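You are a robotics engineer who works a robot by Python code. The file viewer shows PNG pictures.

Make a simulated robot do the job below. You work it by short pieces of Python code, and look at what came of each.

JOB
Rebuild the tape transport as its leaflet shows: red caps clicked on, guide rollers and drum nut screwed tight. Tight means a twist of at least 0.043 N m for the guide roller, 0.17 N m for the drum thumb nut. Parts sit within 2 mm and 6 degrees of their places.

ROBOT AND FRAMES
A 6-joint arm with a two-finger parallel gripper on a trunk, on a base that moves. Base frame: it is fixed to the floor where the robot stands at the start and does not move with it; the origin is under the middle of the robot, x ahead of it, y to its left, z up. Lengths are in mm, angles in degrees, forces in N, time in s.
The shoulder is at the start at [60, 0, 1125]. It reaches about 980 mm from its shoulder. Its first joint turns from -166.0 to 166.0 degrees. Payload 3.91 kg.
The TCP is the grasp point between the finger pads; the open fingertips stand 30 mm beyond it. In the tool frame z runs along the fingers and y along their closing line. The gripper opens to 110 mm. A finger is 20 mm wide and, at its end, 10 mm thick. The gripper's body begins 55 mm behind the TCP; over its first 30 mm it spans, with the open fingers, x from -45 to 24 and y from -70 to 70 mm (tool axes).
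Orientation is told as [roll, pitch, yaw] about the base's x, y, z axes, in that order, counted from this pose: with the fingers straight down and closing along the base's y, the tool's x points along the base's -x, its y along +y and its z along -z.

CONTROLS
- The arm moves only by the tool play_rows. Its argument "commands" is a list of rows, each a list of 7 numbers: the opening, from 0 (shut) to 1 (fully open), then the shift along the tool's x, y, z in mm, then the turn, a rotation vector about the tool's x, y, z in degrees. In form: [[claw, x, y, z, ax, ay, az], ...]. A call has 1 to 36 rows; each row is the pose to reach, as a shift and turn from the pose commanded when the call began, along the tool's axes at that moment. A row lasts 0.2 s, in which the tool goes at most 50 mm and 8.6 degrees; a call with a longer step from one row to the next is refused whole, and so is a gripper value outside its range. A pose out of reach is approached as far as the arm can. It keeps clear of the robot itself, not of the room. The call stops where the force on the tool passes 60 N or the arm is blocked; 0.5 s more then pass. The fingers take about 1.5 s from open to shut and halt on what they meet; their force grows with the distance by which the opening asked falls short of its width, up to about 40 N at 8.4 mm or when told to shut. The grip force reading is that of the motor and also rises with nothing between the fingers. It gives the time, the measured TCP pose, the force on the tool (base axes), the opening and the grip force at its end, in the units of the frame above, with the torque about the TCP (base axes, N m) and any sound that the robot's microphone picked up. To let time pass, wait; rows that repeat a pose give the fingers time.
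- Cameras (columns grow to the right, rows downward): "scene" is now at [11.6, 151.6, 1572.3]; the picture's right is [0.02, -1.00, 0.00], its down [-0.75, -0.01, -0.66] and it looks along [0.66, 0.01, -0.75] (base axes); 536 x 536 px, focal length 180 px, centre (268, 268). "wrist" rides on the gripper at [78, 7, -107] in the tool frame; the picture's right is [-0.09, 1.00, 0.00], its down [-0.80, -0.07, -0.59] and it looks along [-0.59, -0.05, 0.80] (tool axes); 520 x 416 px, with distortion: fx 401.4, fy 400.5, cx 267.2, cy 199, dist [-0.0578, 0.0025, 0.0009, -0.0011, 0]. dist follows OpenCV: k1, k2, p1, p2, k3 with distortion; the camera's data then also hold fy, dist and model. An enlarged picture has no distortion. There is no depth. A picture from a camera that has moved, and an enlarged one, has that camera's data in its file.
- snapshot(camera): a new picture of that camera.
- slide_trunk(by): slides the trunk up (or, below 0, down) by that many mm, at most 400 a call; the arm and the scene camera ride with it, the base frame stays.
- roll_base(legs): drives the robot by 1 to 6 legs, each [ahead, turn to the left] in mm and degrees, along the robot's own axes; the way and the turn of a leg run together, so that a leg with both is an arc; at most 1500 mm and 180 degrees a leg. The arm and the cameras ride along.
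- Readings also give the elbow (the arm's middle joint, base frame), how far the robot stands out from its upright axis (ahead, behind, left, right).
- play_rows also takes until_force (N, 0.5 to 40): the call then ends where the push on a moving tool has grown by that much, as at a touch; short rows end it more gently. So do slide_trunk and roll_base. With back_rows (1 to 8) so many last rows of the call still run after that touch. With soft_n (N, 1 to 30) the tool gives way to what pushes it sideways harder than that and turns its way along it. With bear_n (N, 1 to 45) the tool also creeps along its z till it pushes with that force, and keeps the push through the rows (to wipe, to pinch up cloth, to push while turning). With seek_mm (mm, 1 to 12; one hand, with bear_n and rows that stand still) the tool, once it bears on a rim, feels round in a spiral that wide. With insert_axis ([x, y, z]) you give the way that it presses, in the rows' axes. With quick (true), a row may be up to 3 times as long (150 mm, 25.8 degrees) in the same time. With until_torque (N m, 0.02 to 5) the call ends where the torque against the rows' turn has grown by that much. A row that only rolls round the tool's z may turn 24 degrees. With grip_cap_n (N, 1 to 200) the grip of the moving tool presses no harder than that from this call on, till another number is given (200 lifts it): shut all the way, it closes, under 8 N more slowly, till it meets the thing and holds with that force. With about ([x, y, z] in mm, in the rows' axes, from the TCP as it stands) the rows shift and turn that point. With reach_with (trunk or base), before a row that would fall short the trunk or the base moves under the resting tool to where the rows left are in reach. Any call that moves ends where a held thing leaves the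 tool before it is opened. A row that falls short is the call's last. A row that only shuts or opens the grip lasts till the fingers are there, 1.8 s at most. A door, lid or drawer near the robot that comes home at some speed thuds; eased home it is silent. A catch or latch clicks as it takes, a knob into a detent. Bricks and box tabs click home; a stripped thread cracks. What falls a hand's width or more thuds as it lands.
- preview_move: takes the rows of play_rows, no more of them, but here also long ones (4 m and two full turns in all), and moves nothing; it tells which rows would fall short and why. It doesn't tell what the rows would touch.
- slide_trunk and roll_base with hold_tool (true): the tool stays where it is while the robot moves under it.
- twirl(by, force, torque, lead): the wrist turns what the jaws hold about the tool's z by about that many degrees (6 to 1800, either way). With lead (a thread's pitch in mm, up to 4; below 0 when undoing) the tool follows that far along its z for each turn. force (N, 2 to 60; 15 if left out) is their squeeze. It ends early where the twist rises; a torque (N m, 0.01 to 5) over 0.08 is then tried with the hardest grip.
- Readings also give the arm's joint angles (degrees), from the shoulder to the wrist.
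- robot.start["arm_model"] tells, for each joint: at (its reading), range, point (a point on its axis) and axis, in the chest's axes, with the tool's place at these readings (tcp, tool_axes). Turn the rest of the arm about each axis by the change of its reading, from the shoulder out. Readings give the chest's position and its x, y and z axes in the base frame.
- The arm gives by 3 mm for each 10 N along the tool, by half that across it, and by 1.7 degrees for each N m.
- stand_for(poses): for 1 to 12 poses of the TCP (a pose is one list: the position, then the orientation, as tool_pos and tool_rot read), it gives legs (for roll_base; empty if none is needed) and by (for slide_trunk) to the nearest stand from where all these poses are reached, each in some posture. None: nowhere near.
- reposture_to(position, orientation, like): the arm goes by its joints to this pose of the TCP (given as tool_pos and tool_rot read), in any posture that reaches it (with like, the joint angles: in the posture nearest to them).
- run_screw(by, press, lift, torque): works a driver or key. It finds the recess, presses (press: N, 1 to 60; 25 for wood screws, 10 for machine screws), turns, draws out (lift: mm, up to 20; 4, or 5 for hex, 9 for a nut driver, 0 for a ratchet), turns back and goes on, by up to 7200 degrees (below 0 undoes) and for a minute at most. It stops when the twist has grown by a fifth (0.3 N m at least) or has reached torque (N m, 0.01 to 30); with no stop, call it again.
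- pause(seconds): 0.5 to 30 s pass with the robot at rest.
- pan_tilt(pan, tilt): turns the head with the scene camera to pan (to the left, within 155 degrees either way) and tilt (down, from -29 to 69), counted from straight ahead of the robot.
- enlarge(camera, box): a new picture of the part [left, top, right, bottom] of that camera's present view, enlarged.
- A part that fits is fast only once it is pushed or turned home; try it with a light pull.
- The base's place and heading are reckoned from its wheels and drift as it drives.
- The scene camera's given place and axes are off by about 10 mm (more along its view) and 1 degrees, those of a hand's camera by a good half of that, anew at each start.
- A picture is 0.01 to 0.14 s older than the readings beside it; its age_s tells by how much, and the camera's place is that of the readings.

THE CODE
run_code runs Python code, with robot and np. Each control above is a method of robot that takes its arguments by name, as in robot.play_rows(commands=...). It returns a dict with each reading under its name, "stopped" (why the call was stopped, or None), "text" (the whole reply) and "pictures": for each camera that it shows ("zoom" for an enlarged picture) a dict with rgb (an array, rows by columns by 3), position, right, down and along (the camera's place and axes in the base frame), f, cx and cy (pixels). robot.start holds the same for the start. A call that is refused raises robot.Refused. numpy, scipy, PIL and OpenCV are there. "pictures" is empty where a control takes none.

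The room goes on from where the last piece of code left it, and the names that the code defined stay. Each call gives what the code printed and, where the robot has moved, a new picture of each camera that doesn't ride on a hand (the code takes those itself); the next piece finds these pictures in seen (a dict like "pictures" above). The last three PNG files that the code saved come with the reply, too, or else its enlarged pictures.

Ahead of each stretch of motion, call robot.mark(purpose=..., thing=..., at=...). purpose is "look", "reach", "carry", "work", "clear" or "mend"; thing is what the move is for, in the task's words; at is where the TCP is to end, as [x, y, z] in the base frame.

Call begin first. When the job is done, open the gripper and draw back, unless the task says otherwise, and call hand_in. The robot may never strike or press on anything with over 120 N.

Request:
begin()

```text
The code runs in /workdir/runs/start0.
clock: 0.0
tool_pos: [414.3, -110.5, 1156.1]
tool_rot: [0.0, 0.0, 0.0]
wrist_force: [-0.3, -0.3, -1.3]
wrist_torque: [-0.01, -0.03, -0.03]
gripper_width: 109.9
gripper_force: 0.0
joint angles: [17.3, 0.0, 0.0, 122.0, 0.0, 57.9, -17.3]
elbow: [95.7, -11.1, 1522.8]
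trunk travel left (down, up): [-550.0, 60.0]
robot x, y, heading: [3.2, 4.7, 0.1]
stands out: [468.0, 260.0, 263.0, 263.0]
chest position: [1.0, -0.3, 1124.1]
chest axes: [[1.0, 0.0, -0.0001], [0.0, 1.0, 0.0], [0.0001, 0.0, 1.0]]
head pan, tilt: [1.0, 48.8]
at 0 s; pictures: scene
```

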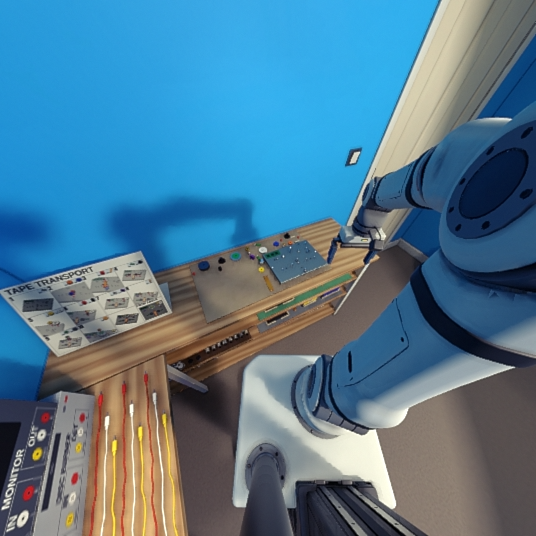

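```python
import os, json
from PIL import Image
print({k:v for k,v in robot.start.items() if k not in('pictures',)})
p=robot.start['pictures']['scene']
print({k:v for k,v in p.items() if k!='rgb'})
a=robot.enlarge(camera='scene',box=[0,240,180,360])
b=robot.enlarge(camera='scene',box=[185,215,335,325])
print({k:(v if k!='rgb' else v.shape) for k,v in a['pictures']['zoom'].items()})
print(a['text'])
```

```text
{'stopped': None, 'text': 'clock: 0.0\ntool_pos: [414.3, -110.5, 1156.1]\ntool_rot: [0.0, 0.0, 0.0]\nwrist_force: [-0.3, -0.3, -1.3]\nwrist_torque: [-0.01, -0.03, -0.03]\ngripper_width: 109.9\ngripper_force: 0.0\njoint angles: [17.3, 0.0, 0.0, 122.0, 0.0, 57.9, -17.3]\nelbow: [95.7, -11.1, 1522.8]\ntrunk travel left (down, up): [-550.0, 60.0]\nrobot x, y, heading: [3.2, 4.7, 0.1]\nstands out: [468.0, 260.0, 263.0, 263.0]\nchest position: [1.0, -0.3, 1124.1]\nchest axes: [[1.0, 0.0, -0.0001], [0.0, 1.0, 0.0], [0.0001, 0.0, 1.0]]\nhead pan, tilt: [1.0, 48.8]', 'clock': 0.0, 'tool_pos': [414.3, -110.5, 1156.1], 'tool_rot': [0.0, 0.0, 0.0], 'wrist_force': [-0.3, -0.3, -1.3], 'wrist_torque': [-0.01, -0.03, -0.03], 'gripper_width': 109.9, 'gripper_force': 0.0, 'joint angles': [17.3, 0.0, 0.0, 122.0, 0.0, 57.9, -17.3], 'elbow': [95.7, -11.1, 1522.8], 'trunk travel left (down, up)': [-550.0, 60.0], 'robot x, y, heading': [3.2, 4.7, 0.1], 'stands out': [468.0, 260.0, 263.0, 263.0], 'chest position': [1.0, -0.3, 1124.1], 'chest axes': [[1.0, 0.0, -0.0001], [0.0, 1.0, 0.0], [0.0001, 0.0, 1.0]], 'head pan, tilt': [1.0, 48.8], 'arm_model': {'at': [17.31, 0.03, 0.0, 122.01, -0.03, 57.95, -17.27], 'range': [[-164.0, 164.0], [-84.0, 118.0], [0.0, 0.0], [2.0, 147.0], [-164.0, 164.0], [-115.0, 115.0], [-172.0, 172.0]], 'point': [[59.9, 0.0, -159.8], [59.9, 0.0, 0.2], [60.0, 0.0, 120.2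], [96.2, -11.3, 400.1], [211.2, -47.2, 369.4], [414.8, -110.6, 235.9], [414.8, -110.7, 165.9]], 'axis': [[0.0001, 0.0, -1.0], [0.2975, 0.9547, 0.0], [0.0, 0.0, 0.0], [0.2975, 0.9547, 0.0], [0.8093, -0.2522, -0.5304], [0.2973, 0.9548, -0.0004], [0.0002, -0.0005, -1.0]], 'slides': [False, False, False, False, False, False, False], 'tcp': [414.8, -110.7, 30.9], 'tool_axes': [[-1.0, 0.0004, -0.0002], [0.0004, 1.0, -0.0005], [0.0002, -0.0005, -1.0]]}}
{'position': array([  11.6,  151.6, 1572.3]), 'right': array([ 0.0181, -0.9998,  0.    ]), 'down': array([-0.7519, -0.0136, -0.6591]), 'along': array([ 0.659 ,  0.0119, -0.752 ]), 'f': 180.1, 'cx': 268.0, 'cy': 268.0, 'age_s': 0.061}
{'position': array([  11.6,  151.6, 1572.3]), 'right': array([ 0.0181, -0.9998,  0.    ]), 'down': array([-0.7519, -0.0136, -0.6591]), 'along': array([ 0.659 ,  0.0119, -0.752 ]), 'f': 536.3, 'cx': 798.0, 'cy': 172.7, 'age_s': 0.061, 'rgb': (536, 536, 3)}
2.98 times; it has an f, cx and cy of its own
at 0 s; pictures: 002_zoom.png, 003_zoom.png
```

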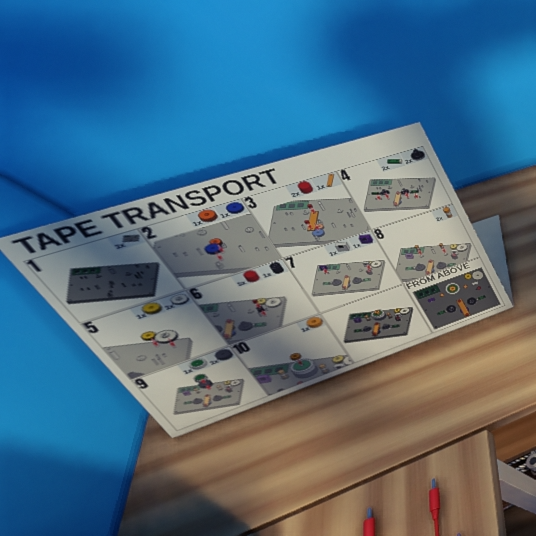

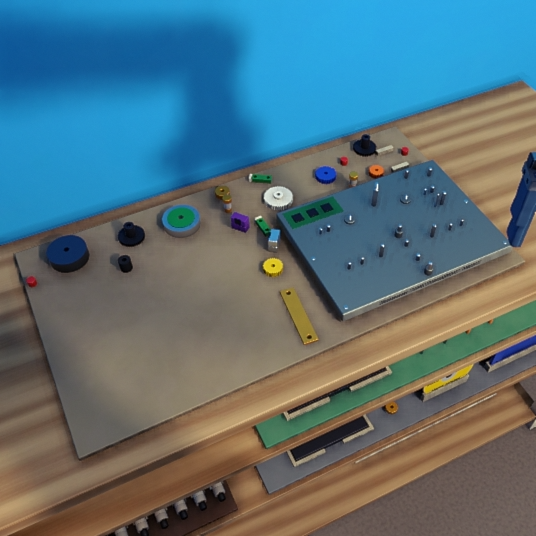

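```python
import cv2
def save(name,rgb): Image.fromarray(np.ascontiguousarray(rgb).astype(np.uint8)).save(name)
def mosaic(cam,box,step=88,scale=6):
    l,t,r,b=box
    W=int((r-l)*scale);H=int((b-t)*scale)
    out=np.zeros((H,W,3),np.uint8)
    ys=list(np.arange(t,b,step-4));xs=list(np.arange(l,r,step-4))
    for y in ys:
        for x in xs:
            x0=min(x,536-step);y0=min(y,536-step)
            z=robot.enlarge(camera=cam,box=[float(x0),float(y0),float(x0+step),float(y0+step)])['pictures']['zoom']
            k=z['f']/180.1
            # zoom pixel -> out pixel
            s=scale/k
            M=np.array([[s,0,(268-l)*scale-z['cx']*s],[0,s,(268-t)*scale-z['cy']*s]])
            w=cv2.warpAffine(z['rgb'],M,(W,H),flags=cv2.INTER_CUBIC)
            m=cv2.warpAffine(np.ones(z['rgb'].shape[:2],np.uint8),M,(W,H),flags=cv2.INTER_NEAREST)
            m=cv2.erode(m,np.ones((5,5),np.uint8))
            out[m>0]=w[m>0]
    return out
L=mosaic('scene',[0,245,175,360])
save('leaf.png',L)
print(L.shape)
```

```text
(690, 1050, 3)
at 0 s; pictures: leaf.png
```

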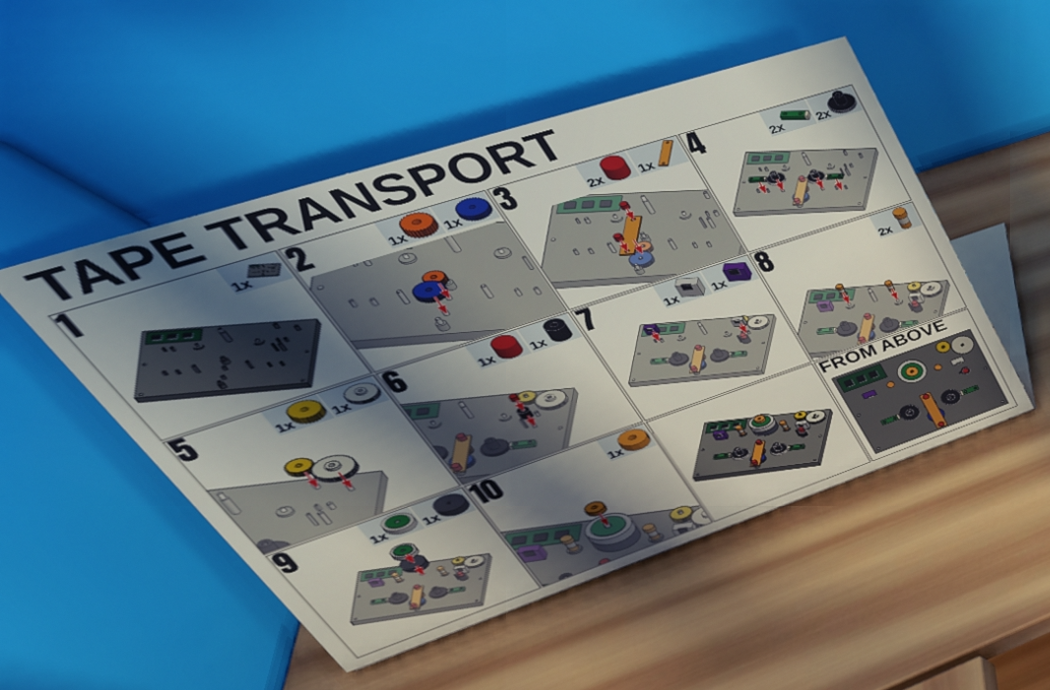

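```python
P=mosaic('scene',[190,225,335,320])
save('parts.png',cv2.resize(P,None,fx=1.5,fy=1.5,interpolation=cv2.INTER_CUBIC))
w=robot.snapshot(camera='wrist')
W0=w['pictures']['wrist']
print({k:v for k,v in W0.items() if k!='rgb'})
save('w.png',cv2.resize(W0['rgb'],None,fx=2,fy=2,interpolation=cv2.INTER_CUBIC))
```

```text
{'position': array([ 338.3, -103.6, 1262.2]), 'right': array([8.840e-02, 9.961e-01, 3.000e-04]), 'down': array([ 0.8006, -0.0713,  0.5949]), 'along': array([ 0.5926, -0.0524, -0.8038]), 'f': 401.4, 'cx': 267.2, 'cy': 199.0, 'fy': 400.5, 'dist': array([-0.0578,  0.0025,  0.0009, -0.0011,  0.    ]), 'model': 'radial', 'age_s': 0.076}
at 0 s; pictures: parts.png, w.png
```

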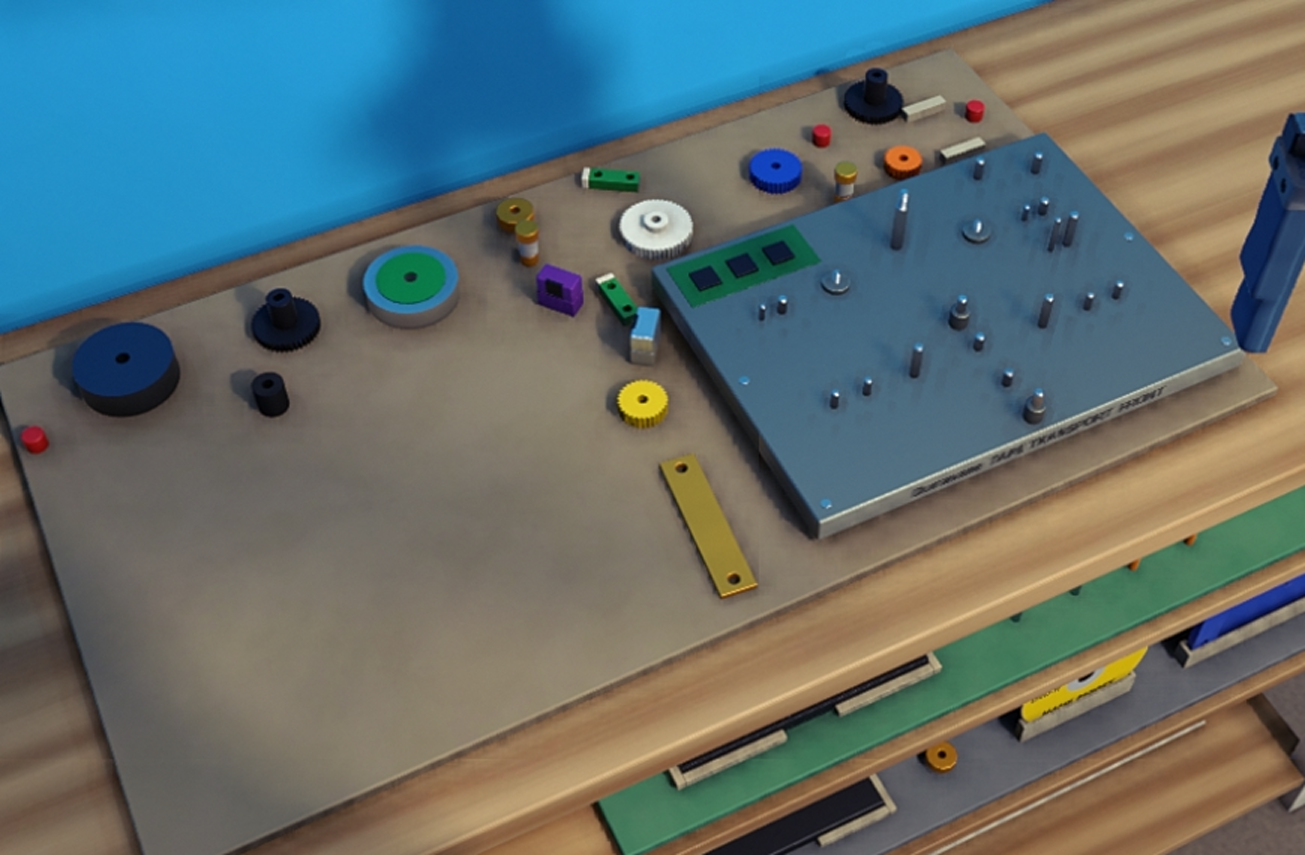

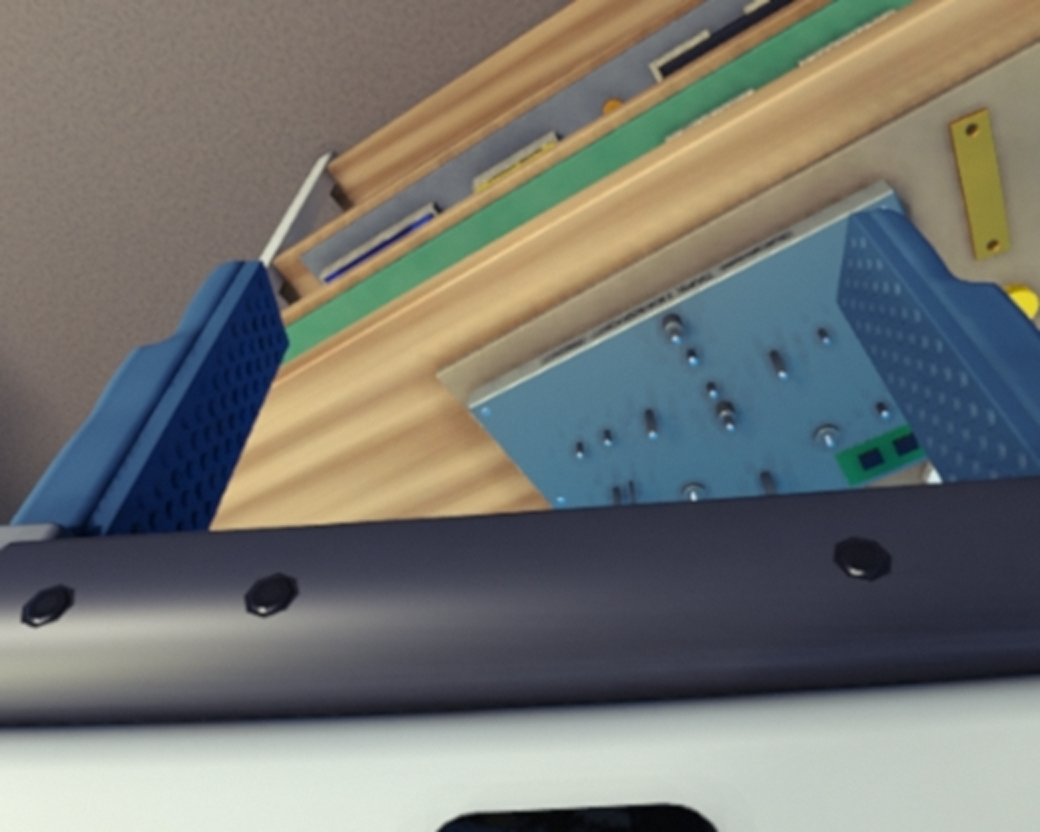

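```python
from scipy.spatial.transform import Rotation as Rot
from scipy.optimize import least_squares
np.set_printoptions(precision=2,suppress=True,linewidth=160)
def ray(p,u,v):
    fy=p.get('fy',p['f'])
    if 'dist' in p and p['dist'] is not None:
        K=np.array([[p['f'],0,p['cx']],[0,fy,p['cy']],[0,0,1]])
        x,y=cv2.undistortPoints(np.array([[[u,v]]],float),K,np.array(p['dist'],float))[0,0]
    else:
        x=(u-p['cx'])/p['f'];y=(v-p['cy'])/fy
    d=x*np.array(p['right'])+y*np.array(p['down'])+np.array(p['along'])
    return np.array(p['position'],float),d/np.linalg.norm(d)
def proj(p,X):
    X=np.atleast_2d(X)-p['position']
    c=np.stack([X@p['right'],X@p['down'],X@p['along']],1)
    fy=p.get('fy',p['f'])
    if 'dist' in p and p['dist'] is not None:
        K=np.array([[p['f'],0,p['cx']],[0,fy,p['cy']],[0,0,1]])
        return cv2.projectPoints(c,np.zeros(3),np.zeros(3),K,np.array(p['dist'],float))[0][:,0]
    return np.stack([c[:,0]/c[:,2]*p['f']+p['cx'],c[:,1]/c[:,2]*fy+p['cy']],1)
def onz(p,u,v,z):
    o,d=ray(p,u,v);return o+d*(z-o[2])/d[2]
def tri(rays):
    A=np.zeros((3,3));b=np.zeros(3)
    for o,d in rays:
        M=np.eye(3)-np.outer(d,d);A+=M;b+=M@o
    X=np.linalg.solve(A,b)
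    return X,[float(np.linalg.norm(np.cross(X-o,d))) for o,d in rays]
S0=robot.start['pictures']['scene']
for nm,s,wv in [('lever front',(733,579),(972,130)),('lever back',(682,467),(992,246)),('deck FR screw',(1226,341),(486,411)),('deck R screw',(1129,237),(561,500)),('mat FR',(1277,390),(437,375)),('deck FL top',(819,524),(892,194))]:
    print(nm,tri([ray(S0,190+s[0]/9,225+s[1]/9),ray(W0,wv[0]/2,wv[1]/2)]))
```

```text
lever front (array([511.05, 137.41, 823.02]), [14.115110090611445, 14.115110090611292])
lever back (array([589.71, 168.68, 819.35]), [15.452198174007298, 15.452198174007114])
deck FR screw (array([ 660.39, -154.99,  858.98]), [15.692967669296882, 15.692967669296996])
deck R screw (array([ 775.87, -117.11,  829.46]), [16.985755905197276, 16.98575590519714])
mat FR (array([ 630.53, -181.62,  853.3 ]), [14.281546919057558, 14.281546919057325])
deck FL top (array([539.88,  90.52, 837.03]), [13.312448518010237, 13.312448518009935])
at 0 s; pictures: none, as the robot has not moved
```

```python
for nm,uv in [('cable bench corner',(164,355)),('cable bench edge',(187,535)),('bench front L',(164,353)),('bench front R',(366,264)),('bench back R',(332,217)),('bench back L',(155,272)),('leaf BL',(58,357)),('leaf BR',(172,313))]:
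    print(nm,onz(S0,*uv,835))
for nm,s in [('matBL',(0,365)),('matBR',(948,50)),('matFR',(1277,390)),('cap L',(35,440)),('drum low',(125,380)),('reel R',(873,105)),('cap R',(974,113))]:
    print(nm,onz(S0,190+s[0]/9,225+s[1]/9,835))
print('base corner',onz(S0,245,357,250),onz(S0,233,505,250))
# rectify the leaflet
src=np.float32([[49,316],[852,85],[1011,409],[356,657]])
dst=np.float32([[20,20],[1980,20],[1980,1180],[20,1180]])
H=cv2.getPerspectiveTransform(src,dst)
R_=cv2.warpPerspective(L,H,(2000,1200),flags=cv2.INTER_CUBIC)
save('leaf.png',R_)
```

```text
cable bench corner [208.14 552.95 835.  ]
cable bench edge [-186.18  339.81  835.  ]
bench front L [215.29 555.82 835.  ]
bench front R [ 697.09 -380.19  835.  ]
bench back R [1157.08 -291.2   835.  ]
bench back L [618.4  766.05 835.  ]
leaf BL [193.81 952.7  835.  ]
leaf BR [382.78 587.08 835.  ]
matBL [667.84 593.24 835.  ]
matBR [992.41 -12.66 835.  ]
matFR [ 661.59 -183.95  835.  ]
cap L [609.18 554.66 835.  ]
drum low [657.03 513.64 835.  ]
reel R [927.51  46.08 835.  ]
cap R [919.88 -25.16 835.  ]
base corner [361.43 314.61 250.  ] [-261.11  305.36  250.  ]
at 0 s; pictures: leaf.png
```

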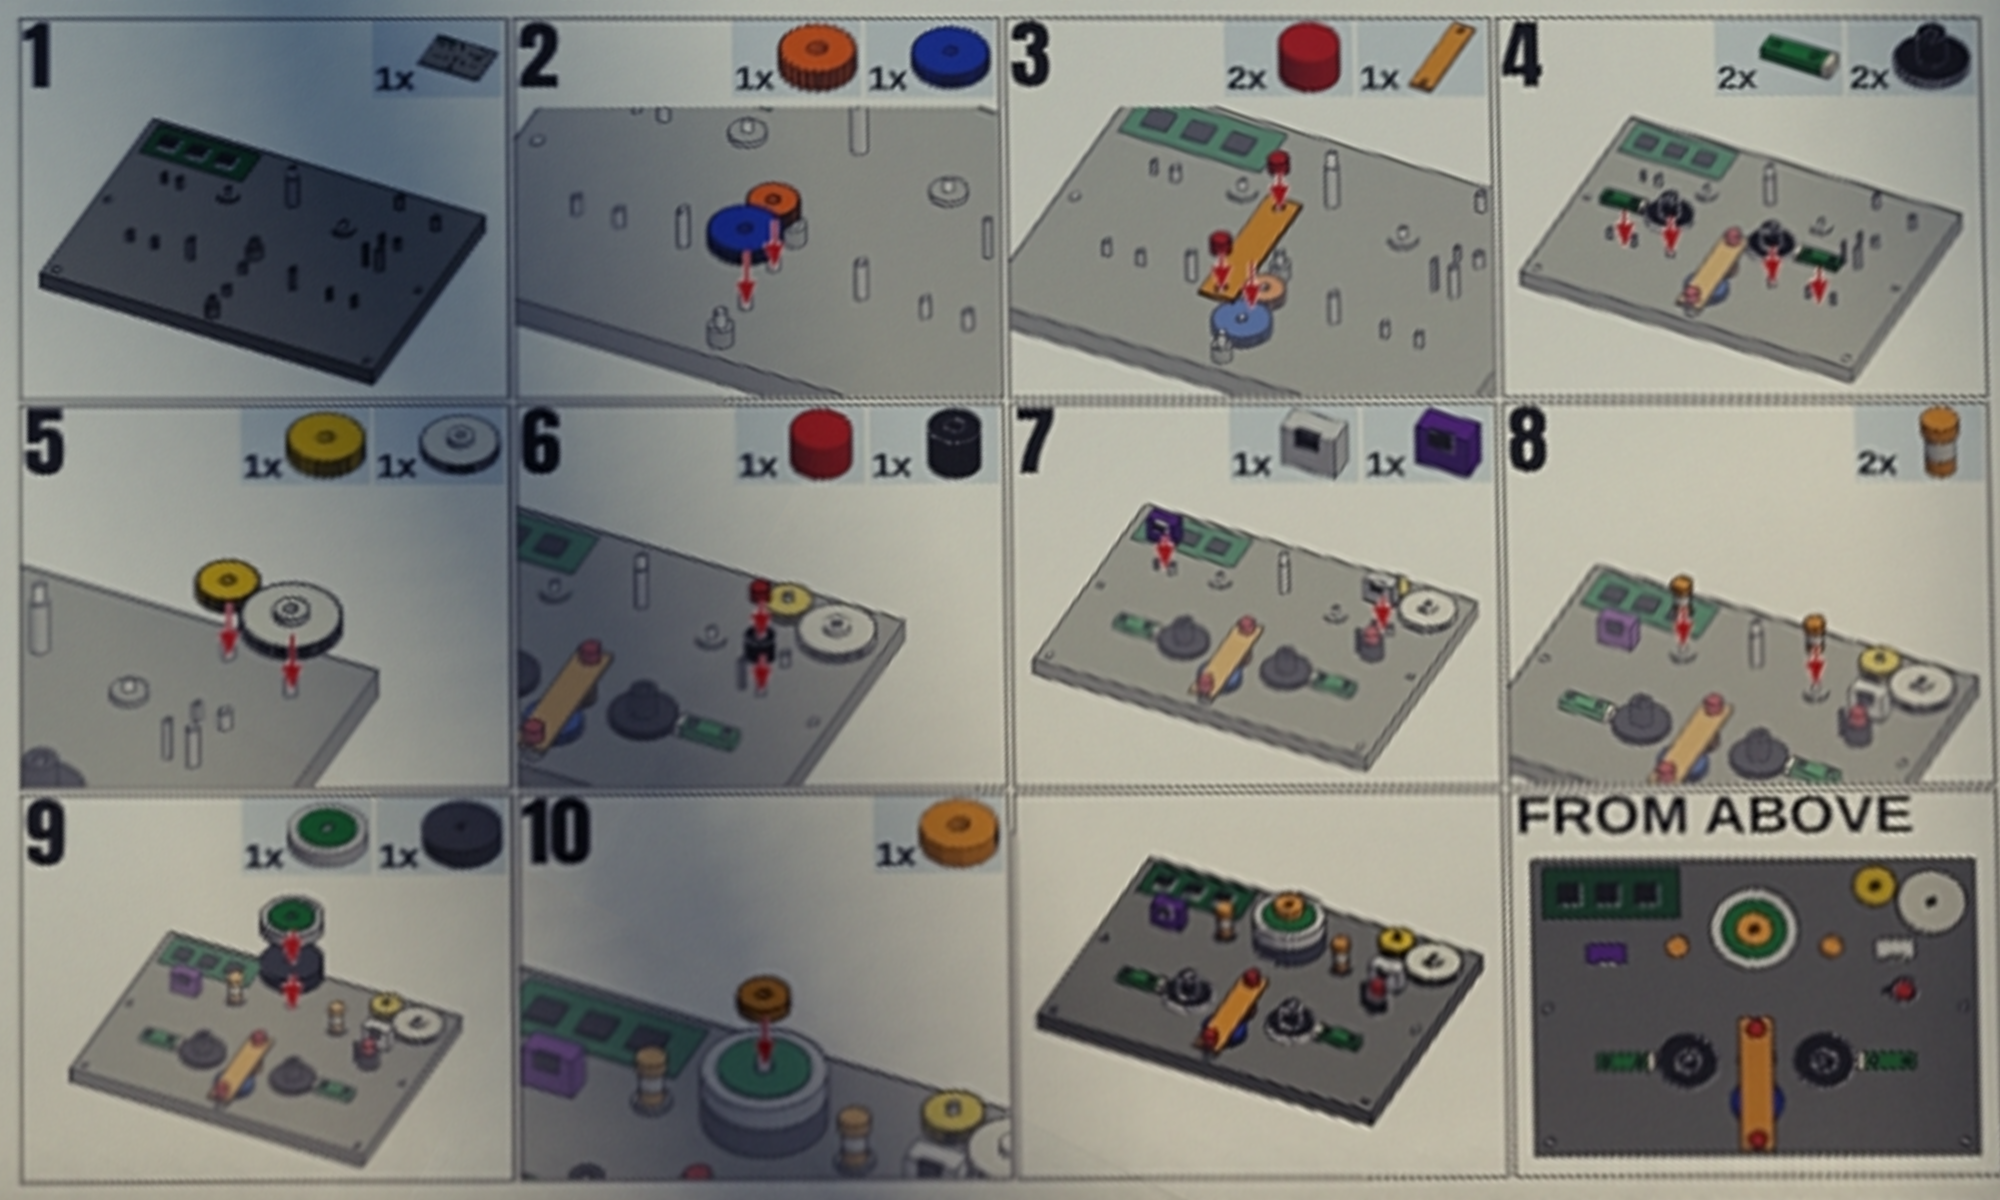

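```python
for z in (200,300,400,450):
    print(z,[onz(S0,*uv,z)[:2] for uv in [(243,362),(233,503),(396,503),(290,355)]])
parts0={'capL':(35,440),'drumlow':(125,380),'reelL':(285,325),'pinch':(271,403),'drumup':(410,297),'nut':(515,217),'guide1':(527,258),'purple':(560,300),'brake1':(612,182),'brake2':(617,300),'white':(656,235),'grey':(645,350),'yellow':(643,408),'plate':(708,525),'blue':(776,176),'capM':(821,140),'guide2':(845,195),'orange':(903,166),'reelR':(873,105),'capR':(974,116),'deckFL':(819,537),'deckFR':(1245,362)}
n_=np.array([.887,.462]);t_=np.array([-.462,.887])
poses=[]
for k,s in parts0.items():
    X=onz(S0,190+s[0]/9,225+s[1]/9,835);print(k,X,round(X[:2]@n_),round(X[:2]@t_))
    if k in('capL','drumlow','reelR','capR','deckFL','deckFR'): poses+= [[X[0],X[1],865,0,0,27],[X[0],X[1],950,0,0,27]]
r=robot.stand_for(poses=[[float(x) for x in q] for q in poses]);print(r['text'])
```

```text
200 [array([342.21, 331.38]), array([-265.6 ,  312.03]), array([-251.65, -458.28]), array([393.65,   1.86])]
300 [array([318.12, 318.28]), array([-245.4 ,  300.34]), array([-232.47, -413.84]), array([365.81,  12.77])]
400 [array([294.03, 305.18]), array([-225.2 ,  288.65]), array([-213.29, -369.4 ]), array([337.97,  23.68])]
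450 [array([281.98, 298.63]), array([-215.1,  282.8]), array([-203.69, -347.18]), array([324.05,  29.14])]
capL [609.18 554.66 835.  ] 797 211
drumlow [657.03 513.64 835.  ] 820 152
reelL [704.58 425.13 835.  ] 821 52
pinch [640.28 421.45 835.  ] 763 78
drumup [730.44 350.27 835.  ] 810 -27
nut [806.01 290.53 835.  ] 849 -115
guide1 [767.18 279.05 835.  ] 809 -107
purple [729.5  254.71 835.  ] 765 -111
brake1 [842.02 227.83 835.  ] 852 -187
brake2 [730.16 218.54 835.  ] 749 -143
white [790.35 195.98 835.  ] 792 -191
grey [687.44 198.99 835.  ] 702 -141
yellow [640.38 198.25 835.  ] 660 -120
plate [554.51 158.02 835.  ] 565 -116
blue [850.17 116.21 835.  ] 808 -290
capM [888.47  84.35 835.  ] 827 -336
guide2 [831.76  69.88 835.  ] 770 -322
orange [862.06  28.86 835.  ] 778 -373
reelR [927.51  46.08 835.  ] 844 -388
capR [916.56 -24.86 835.  ] 802 -445
deckFL [547.33  95.8  835.  ] 530 -168
deckFR [ 684.12 -169.25  835.  ] 529 -466
legs: [[0.0, -18.4], [237.2, 0.0], [0.0, 48.4]]
by: 0.0
at 0 s; pictures: scene
```

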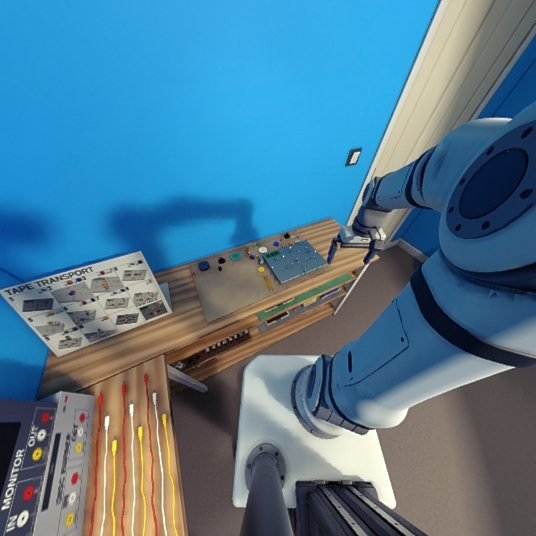

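```python
robot.mark(purpose='reach',thing='tape transport on the bench',at=[598,29,1156])
r=robot.roll_base(legs=[[0,-20],[190,0],[0,47.5]])
print(r['text'])
```

```text
clock: 7.0
tool_pos: [514.5, -311.3, 1155.5]
tool_rot: [0.0, -0.1, -20.4]
wrist_force: [-0.5, 0.8, -0.1]
wrist_torque: [-0.02, -0.01, 0.0]
gripper_width: 109.9
gripper_force: 0.0
joint angles: [17.4, 0.0, 0.0, 122.0, 0.0, 57.9, -17.3]
elbow: [250.6, -106.9, 1525.9]
trunk travel left (down, up): [-550.0, 60.0]
robot x, y, heading: [169.8, -61.6, -20.8]
stands out: [468.0, 260.0, 263.0, 263.0]
chest position: [165.5, -61.8, 1124.7]
chest axes: [[0.9371, -0.3491, -0.0001], [0.3491, 0.9371, 0.0], [0.0001, 0.0, 1.0]]
head pan, tilt: [1.0, 48.8]
stops so far: 1
stopped in leg 2: the robot was blocked (the scanner: something stands in the base's way); the commanded pose is now the measured one
at 7 s; pictures: scene
```

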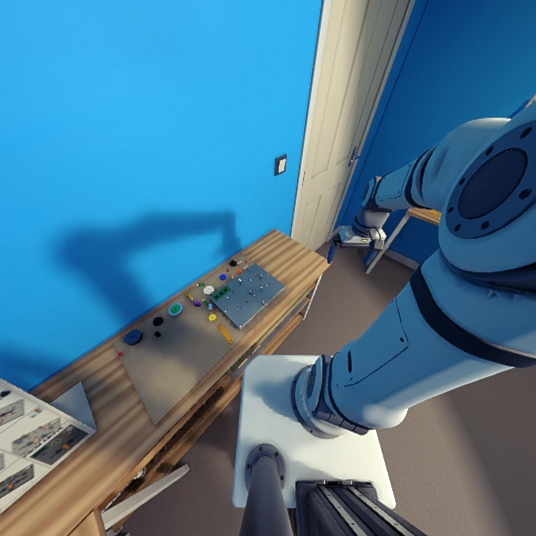

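```python
S1=seen['scene']
z=robot.enlarge(camera='scene',box=[205,250,294,339])['pictures']['zoom'];Z1=z
robot.mark(purpose='reach',thing='tape transport on the bench',at=[585,30,1156])
r=robot.roll_base(legs=[[0,48.3]])
print(r['text'])
```

```text
clock: 10.2
tool_pos: [589.6, 27.2, 1155.3]
tool_rot: [-0.1, 0.1, 28.2]
wrist_force: [1.2, 0.1, 0.6]
wrist_torque: [0.01, 0.03, 0.03]
gripper_width: 109.9
gripper_force: 0.1
joint angles: [17.3, 0.1, 0.0, 122.0, 0.0, 57.9, -17.3]
elbow: [263.9, -39.0, 1527.3]
trunk travel left (down, up): [-550.0, 60.0]
robot x, y, heading: [170.5, -71.3, 28.0]
stands out: [469.0, 260.0, 263.0, 263.0]
chest position: [171.7, -71.1, 1125.5]
chest axes: [[0.8818, 0.4716, -0.0005], [-0.4716, 0.8818, 0.0002], [0.0005, 0.0001, 1.0]]
head pan, tilt: [1.0, 48.8]
stops so far: 1
at 10 s; pictures: scene, 019_zoom.png
```

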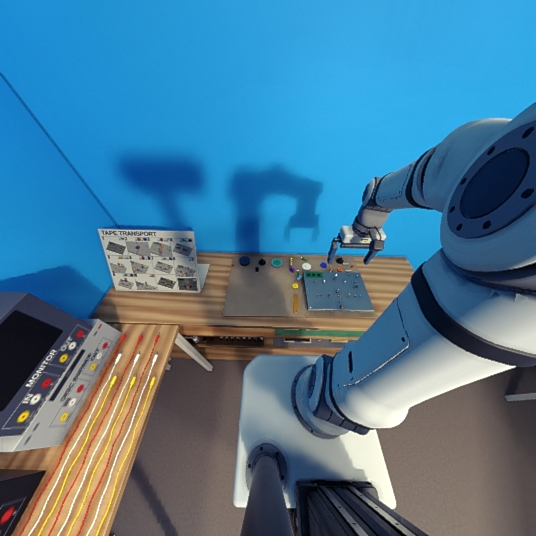

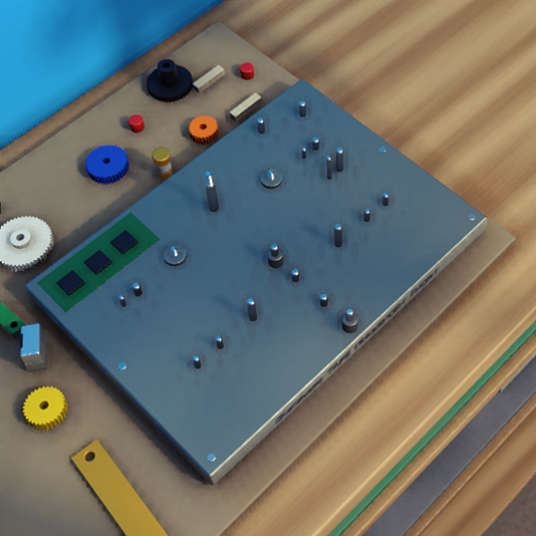

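```python
S2=robot.snapshot(camera='scene')['pictures']['scene']
print({k:v for k,v in S2.items() if k!='rgb'})
P2=mosaic('scene',[220,245,380,325])
save('parts.png',cv2.resize(P2,None,fx=2,fy=2,interpolation=cv2.INTER_CUBIC))
L2=mosaic('scene',[92,222,212,302])
save('leaf.png',cv2.resize(L2,None,fx=2.5,fy=2.5,interpolation=cv2.INTER_CUBIC))
w=robot.snapshot(camera='wrist');W1=w['pictures']['wrist']
print(w['text'])
save('w.png',cv2.resize(W1['rgb'],None,fx=2,fy=2,interpolation=cv2.INTER_CUBIC))
```

```text
{'position': array([ 110.6,   67.5, 1572.3]), 'right': array([ 0.49, -0.87, -0.  ]), 'down': array([-0.66, -0.37, -0.66]), 'along': array([ 0.58,  0.32, -0.75]), 'f': 180.1, 'cx': 268.0, 'cy': 268.0, 'age_s': 0.074}
taken
at 10 s; pictures: parts.png, leaf.png, w.png
```

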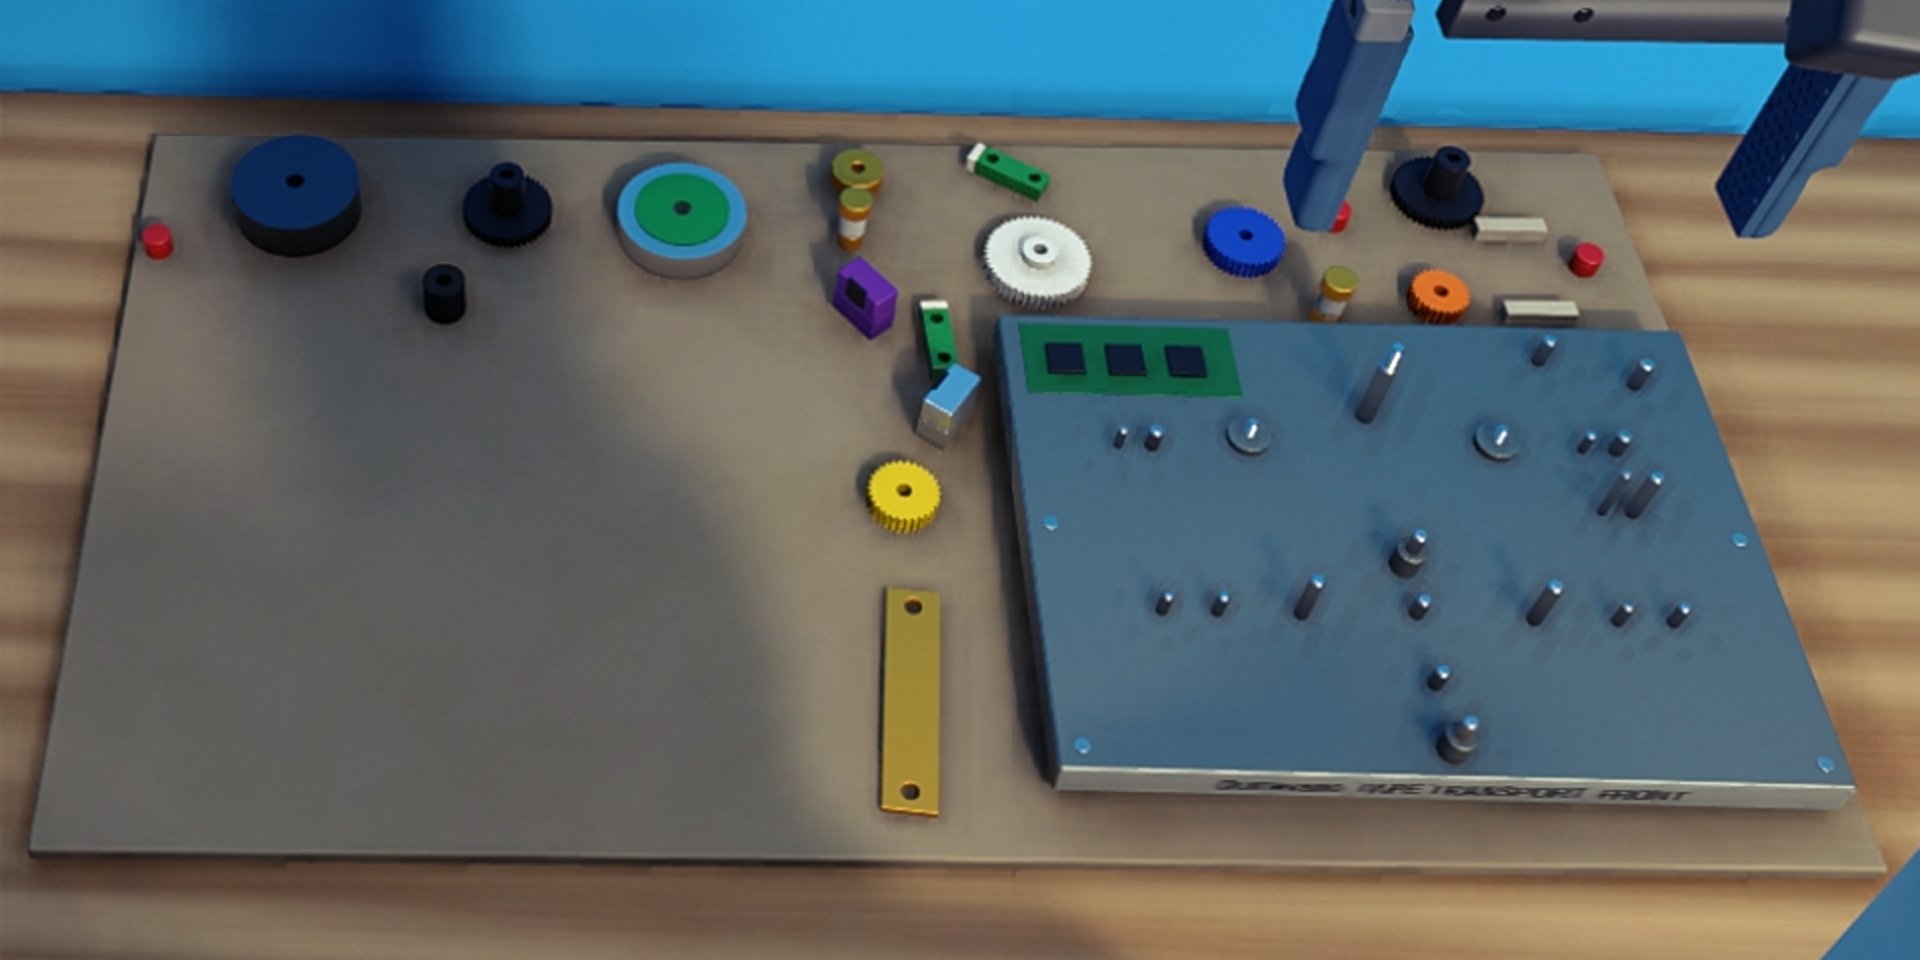

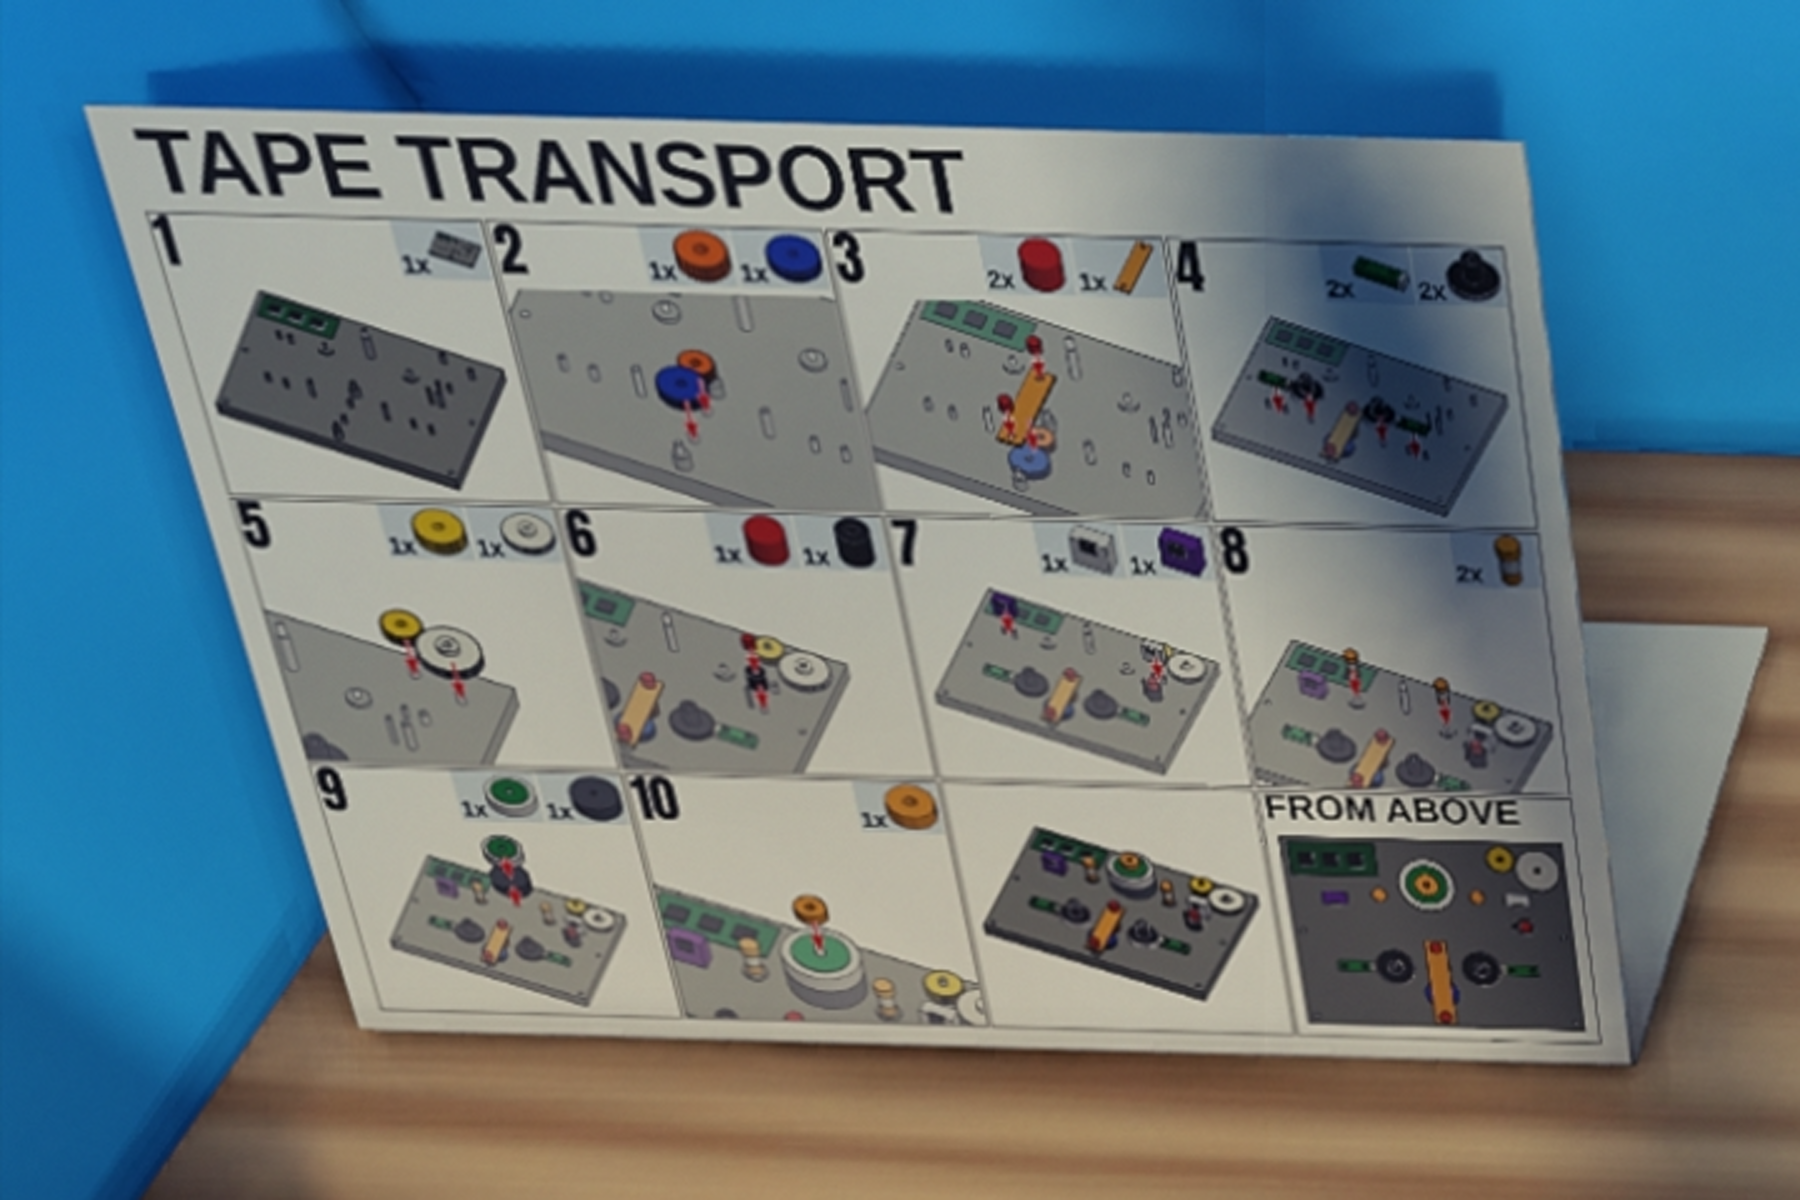

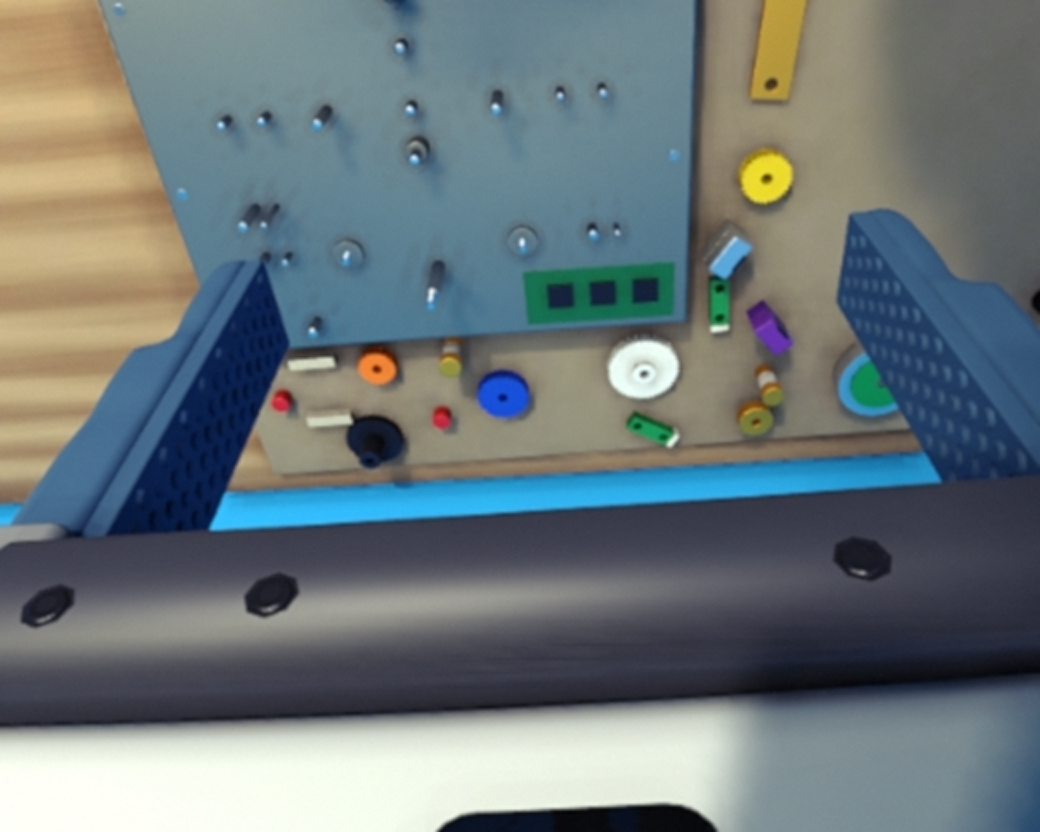

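```python
import time,pickle
def pose_of(r):
    return np.array(r['tool_pos'],float),np.array(r['tool_rot'],float)
R0=np.diag([-1.,1.,-1.])
def Rtool(rpy): return Rot.from_euler('xyz',rpy,degrees=True).as_matrix()@R0
def big(box=(0,0,520,270),mag=4):
    """undistorted composite of the wrist camera; box in undistorted px of the plain picture"""
    l,t,r,b=box
    W=int((r-l)*mag);H=int((b-t)*mag)
    out=np.zeros((H,W,3),np.float32);wt=np.zeros((H,W),np.float32)
    tw=520/mag;th=416/mag
    F=401.4*mag;CX=(267.2-l)*mag;CY=(199-t)*mag
    nx=max(1,int(np.ceil((r-l-tw)/(tw*0.88)))+1);ny=max(1,int(np.ceil((b-t-th)/(th*0.88)))+1)
    xs=np.linspace(l,r-tw,nx) if nx>1 else [(l+r-tw)/2];ys=np.linspace(t,b-th,ny) if ny>1 else [(t+b-th)/2]
    for y in ys:
        for x in xs:
            x=min(max(x,0),520-tw);y=min(max(y,0),416-th)
            z=robot.enlarge(camera='wrist',box=[float(x),float(y),float(x+tw),float(y+th)])['pictures']['zoom']
            s=F/z['f'];sy=F/z.get('fy',z['f'])
            M=np.array([[s,0,CX-z['cx']*s],[0,sy,CY-z['cy']*sy]])
            h_,w_=z['rgb'].shape[:2]
            ww=np.minimum.outer(np.minimum(np.arange(h_),np.arange(h_)[::-1]),np.minimum(np.arange(w_),np.arange(w_)[::-1])).astype(np.float32)
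            m=cv2.warpAffine(ww,M,(W,H))
            out+=cv2.warpAffine(z['rgb'].astype(np.float32),M,(W,H),flags=cv2.INTER_CUBIC,borderMode=cv2.BORDER_REPLICATE)*m[...,None];wt+=m
    rgb=np.clip(out/np.maximum(wt,1e-6)[...,None],0,255).astype(np.uint8)
    return dict(rgb=rgb,f=F,cx=CX,cy=CY,position=z['position'],right=z['right'],down=z['down'],along=z['along'])
z=robot.enlarge(camera='wrist',box=[100,50,186,119]);print(z['text'],z.keys(),{k:(v if k!='rgb' else v.shape) for k,v in z['pictures']['zoom'].items()})
t0=time.time();B1=big((40,0,480,260),4);print(time.time()-t0)
save('w.png',B1['rgb'])
print(r['tool_pos'],r['tool_rot'])
Rt=Rtool(r['tool_rot']);print(Rt.T@(B1['position']-r['tool_pos']),Rt.T@B1['right'],Rt.T@B1['down'],Rt.T@B1['along'])
```

```text
5.82 times; it has an f, cx and cy of its own dict_keys(['stopped', 'text', '5.82 times; it has an f, cx and cy of its own', 'pictures']) {'position': array([ 518.2,   -3.6, 1261.4]), 'right': array([-0.39,  0.92,  0.  ]), 'down': array([0.74, 0.32, 0.59]), 'along': array([ 0.55,  0.23, -0.8 ]), 'f': 2337.7, 'cx': 993.1, 'cy': 886.7, 'age_s': 0.089, 'rgb': (417, 520, 3)}
11.68764352798462
[589.6, 27.2, 1155.3] [-0.1, 0.1, 28.2]
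[  77.66    6.41 -105.98] [-0.09  1.   -0.  ] [-0.8  -0.07 -0.59] [-0.59 -0.05  0.8 ]
at 10 s; pictures: w.png
```

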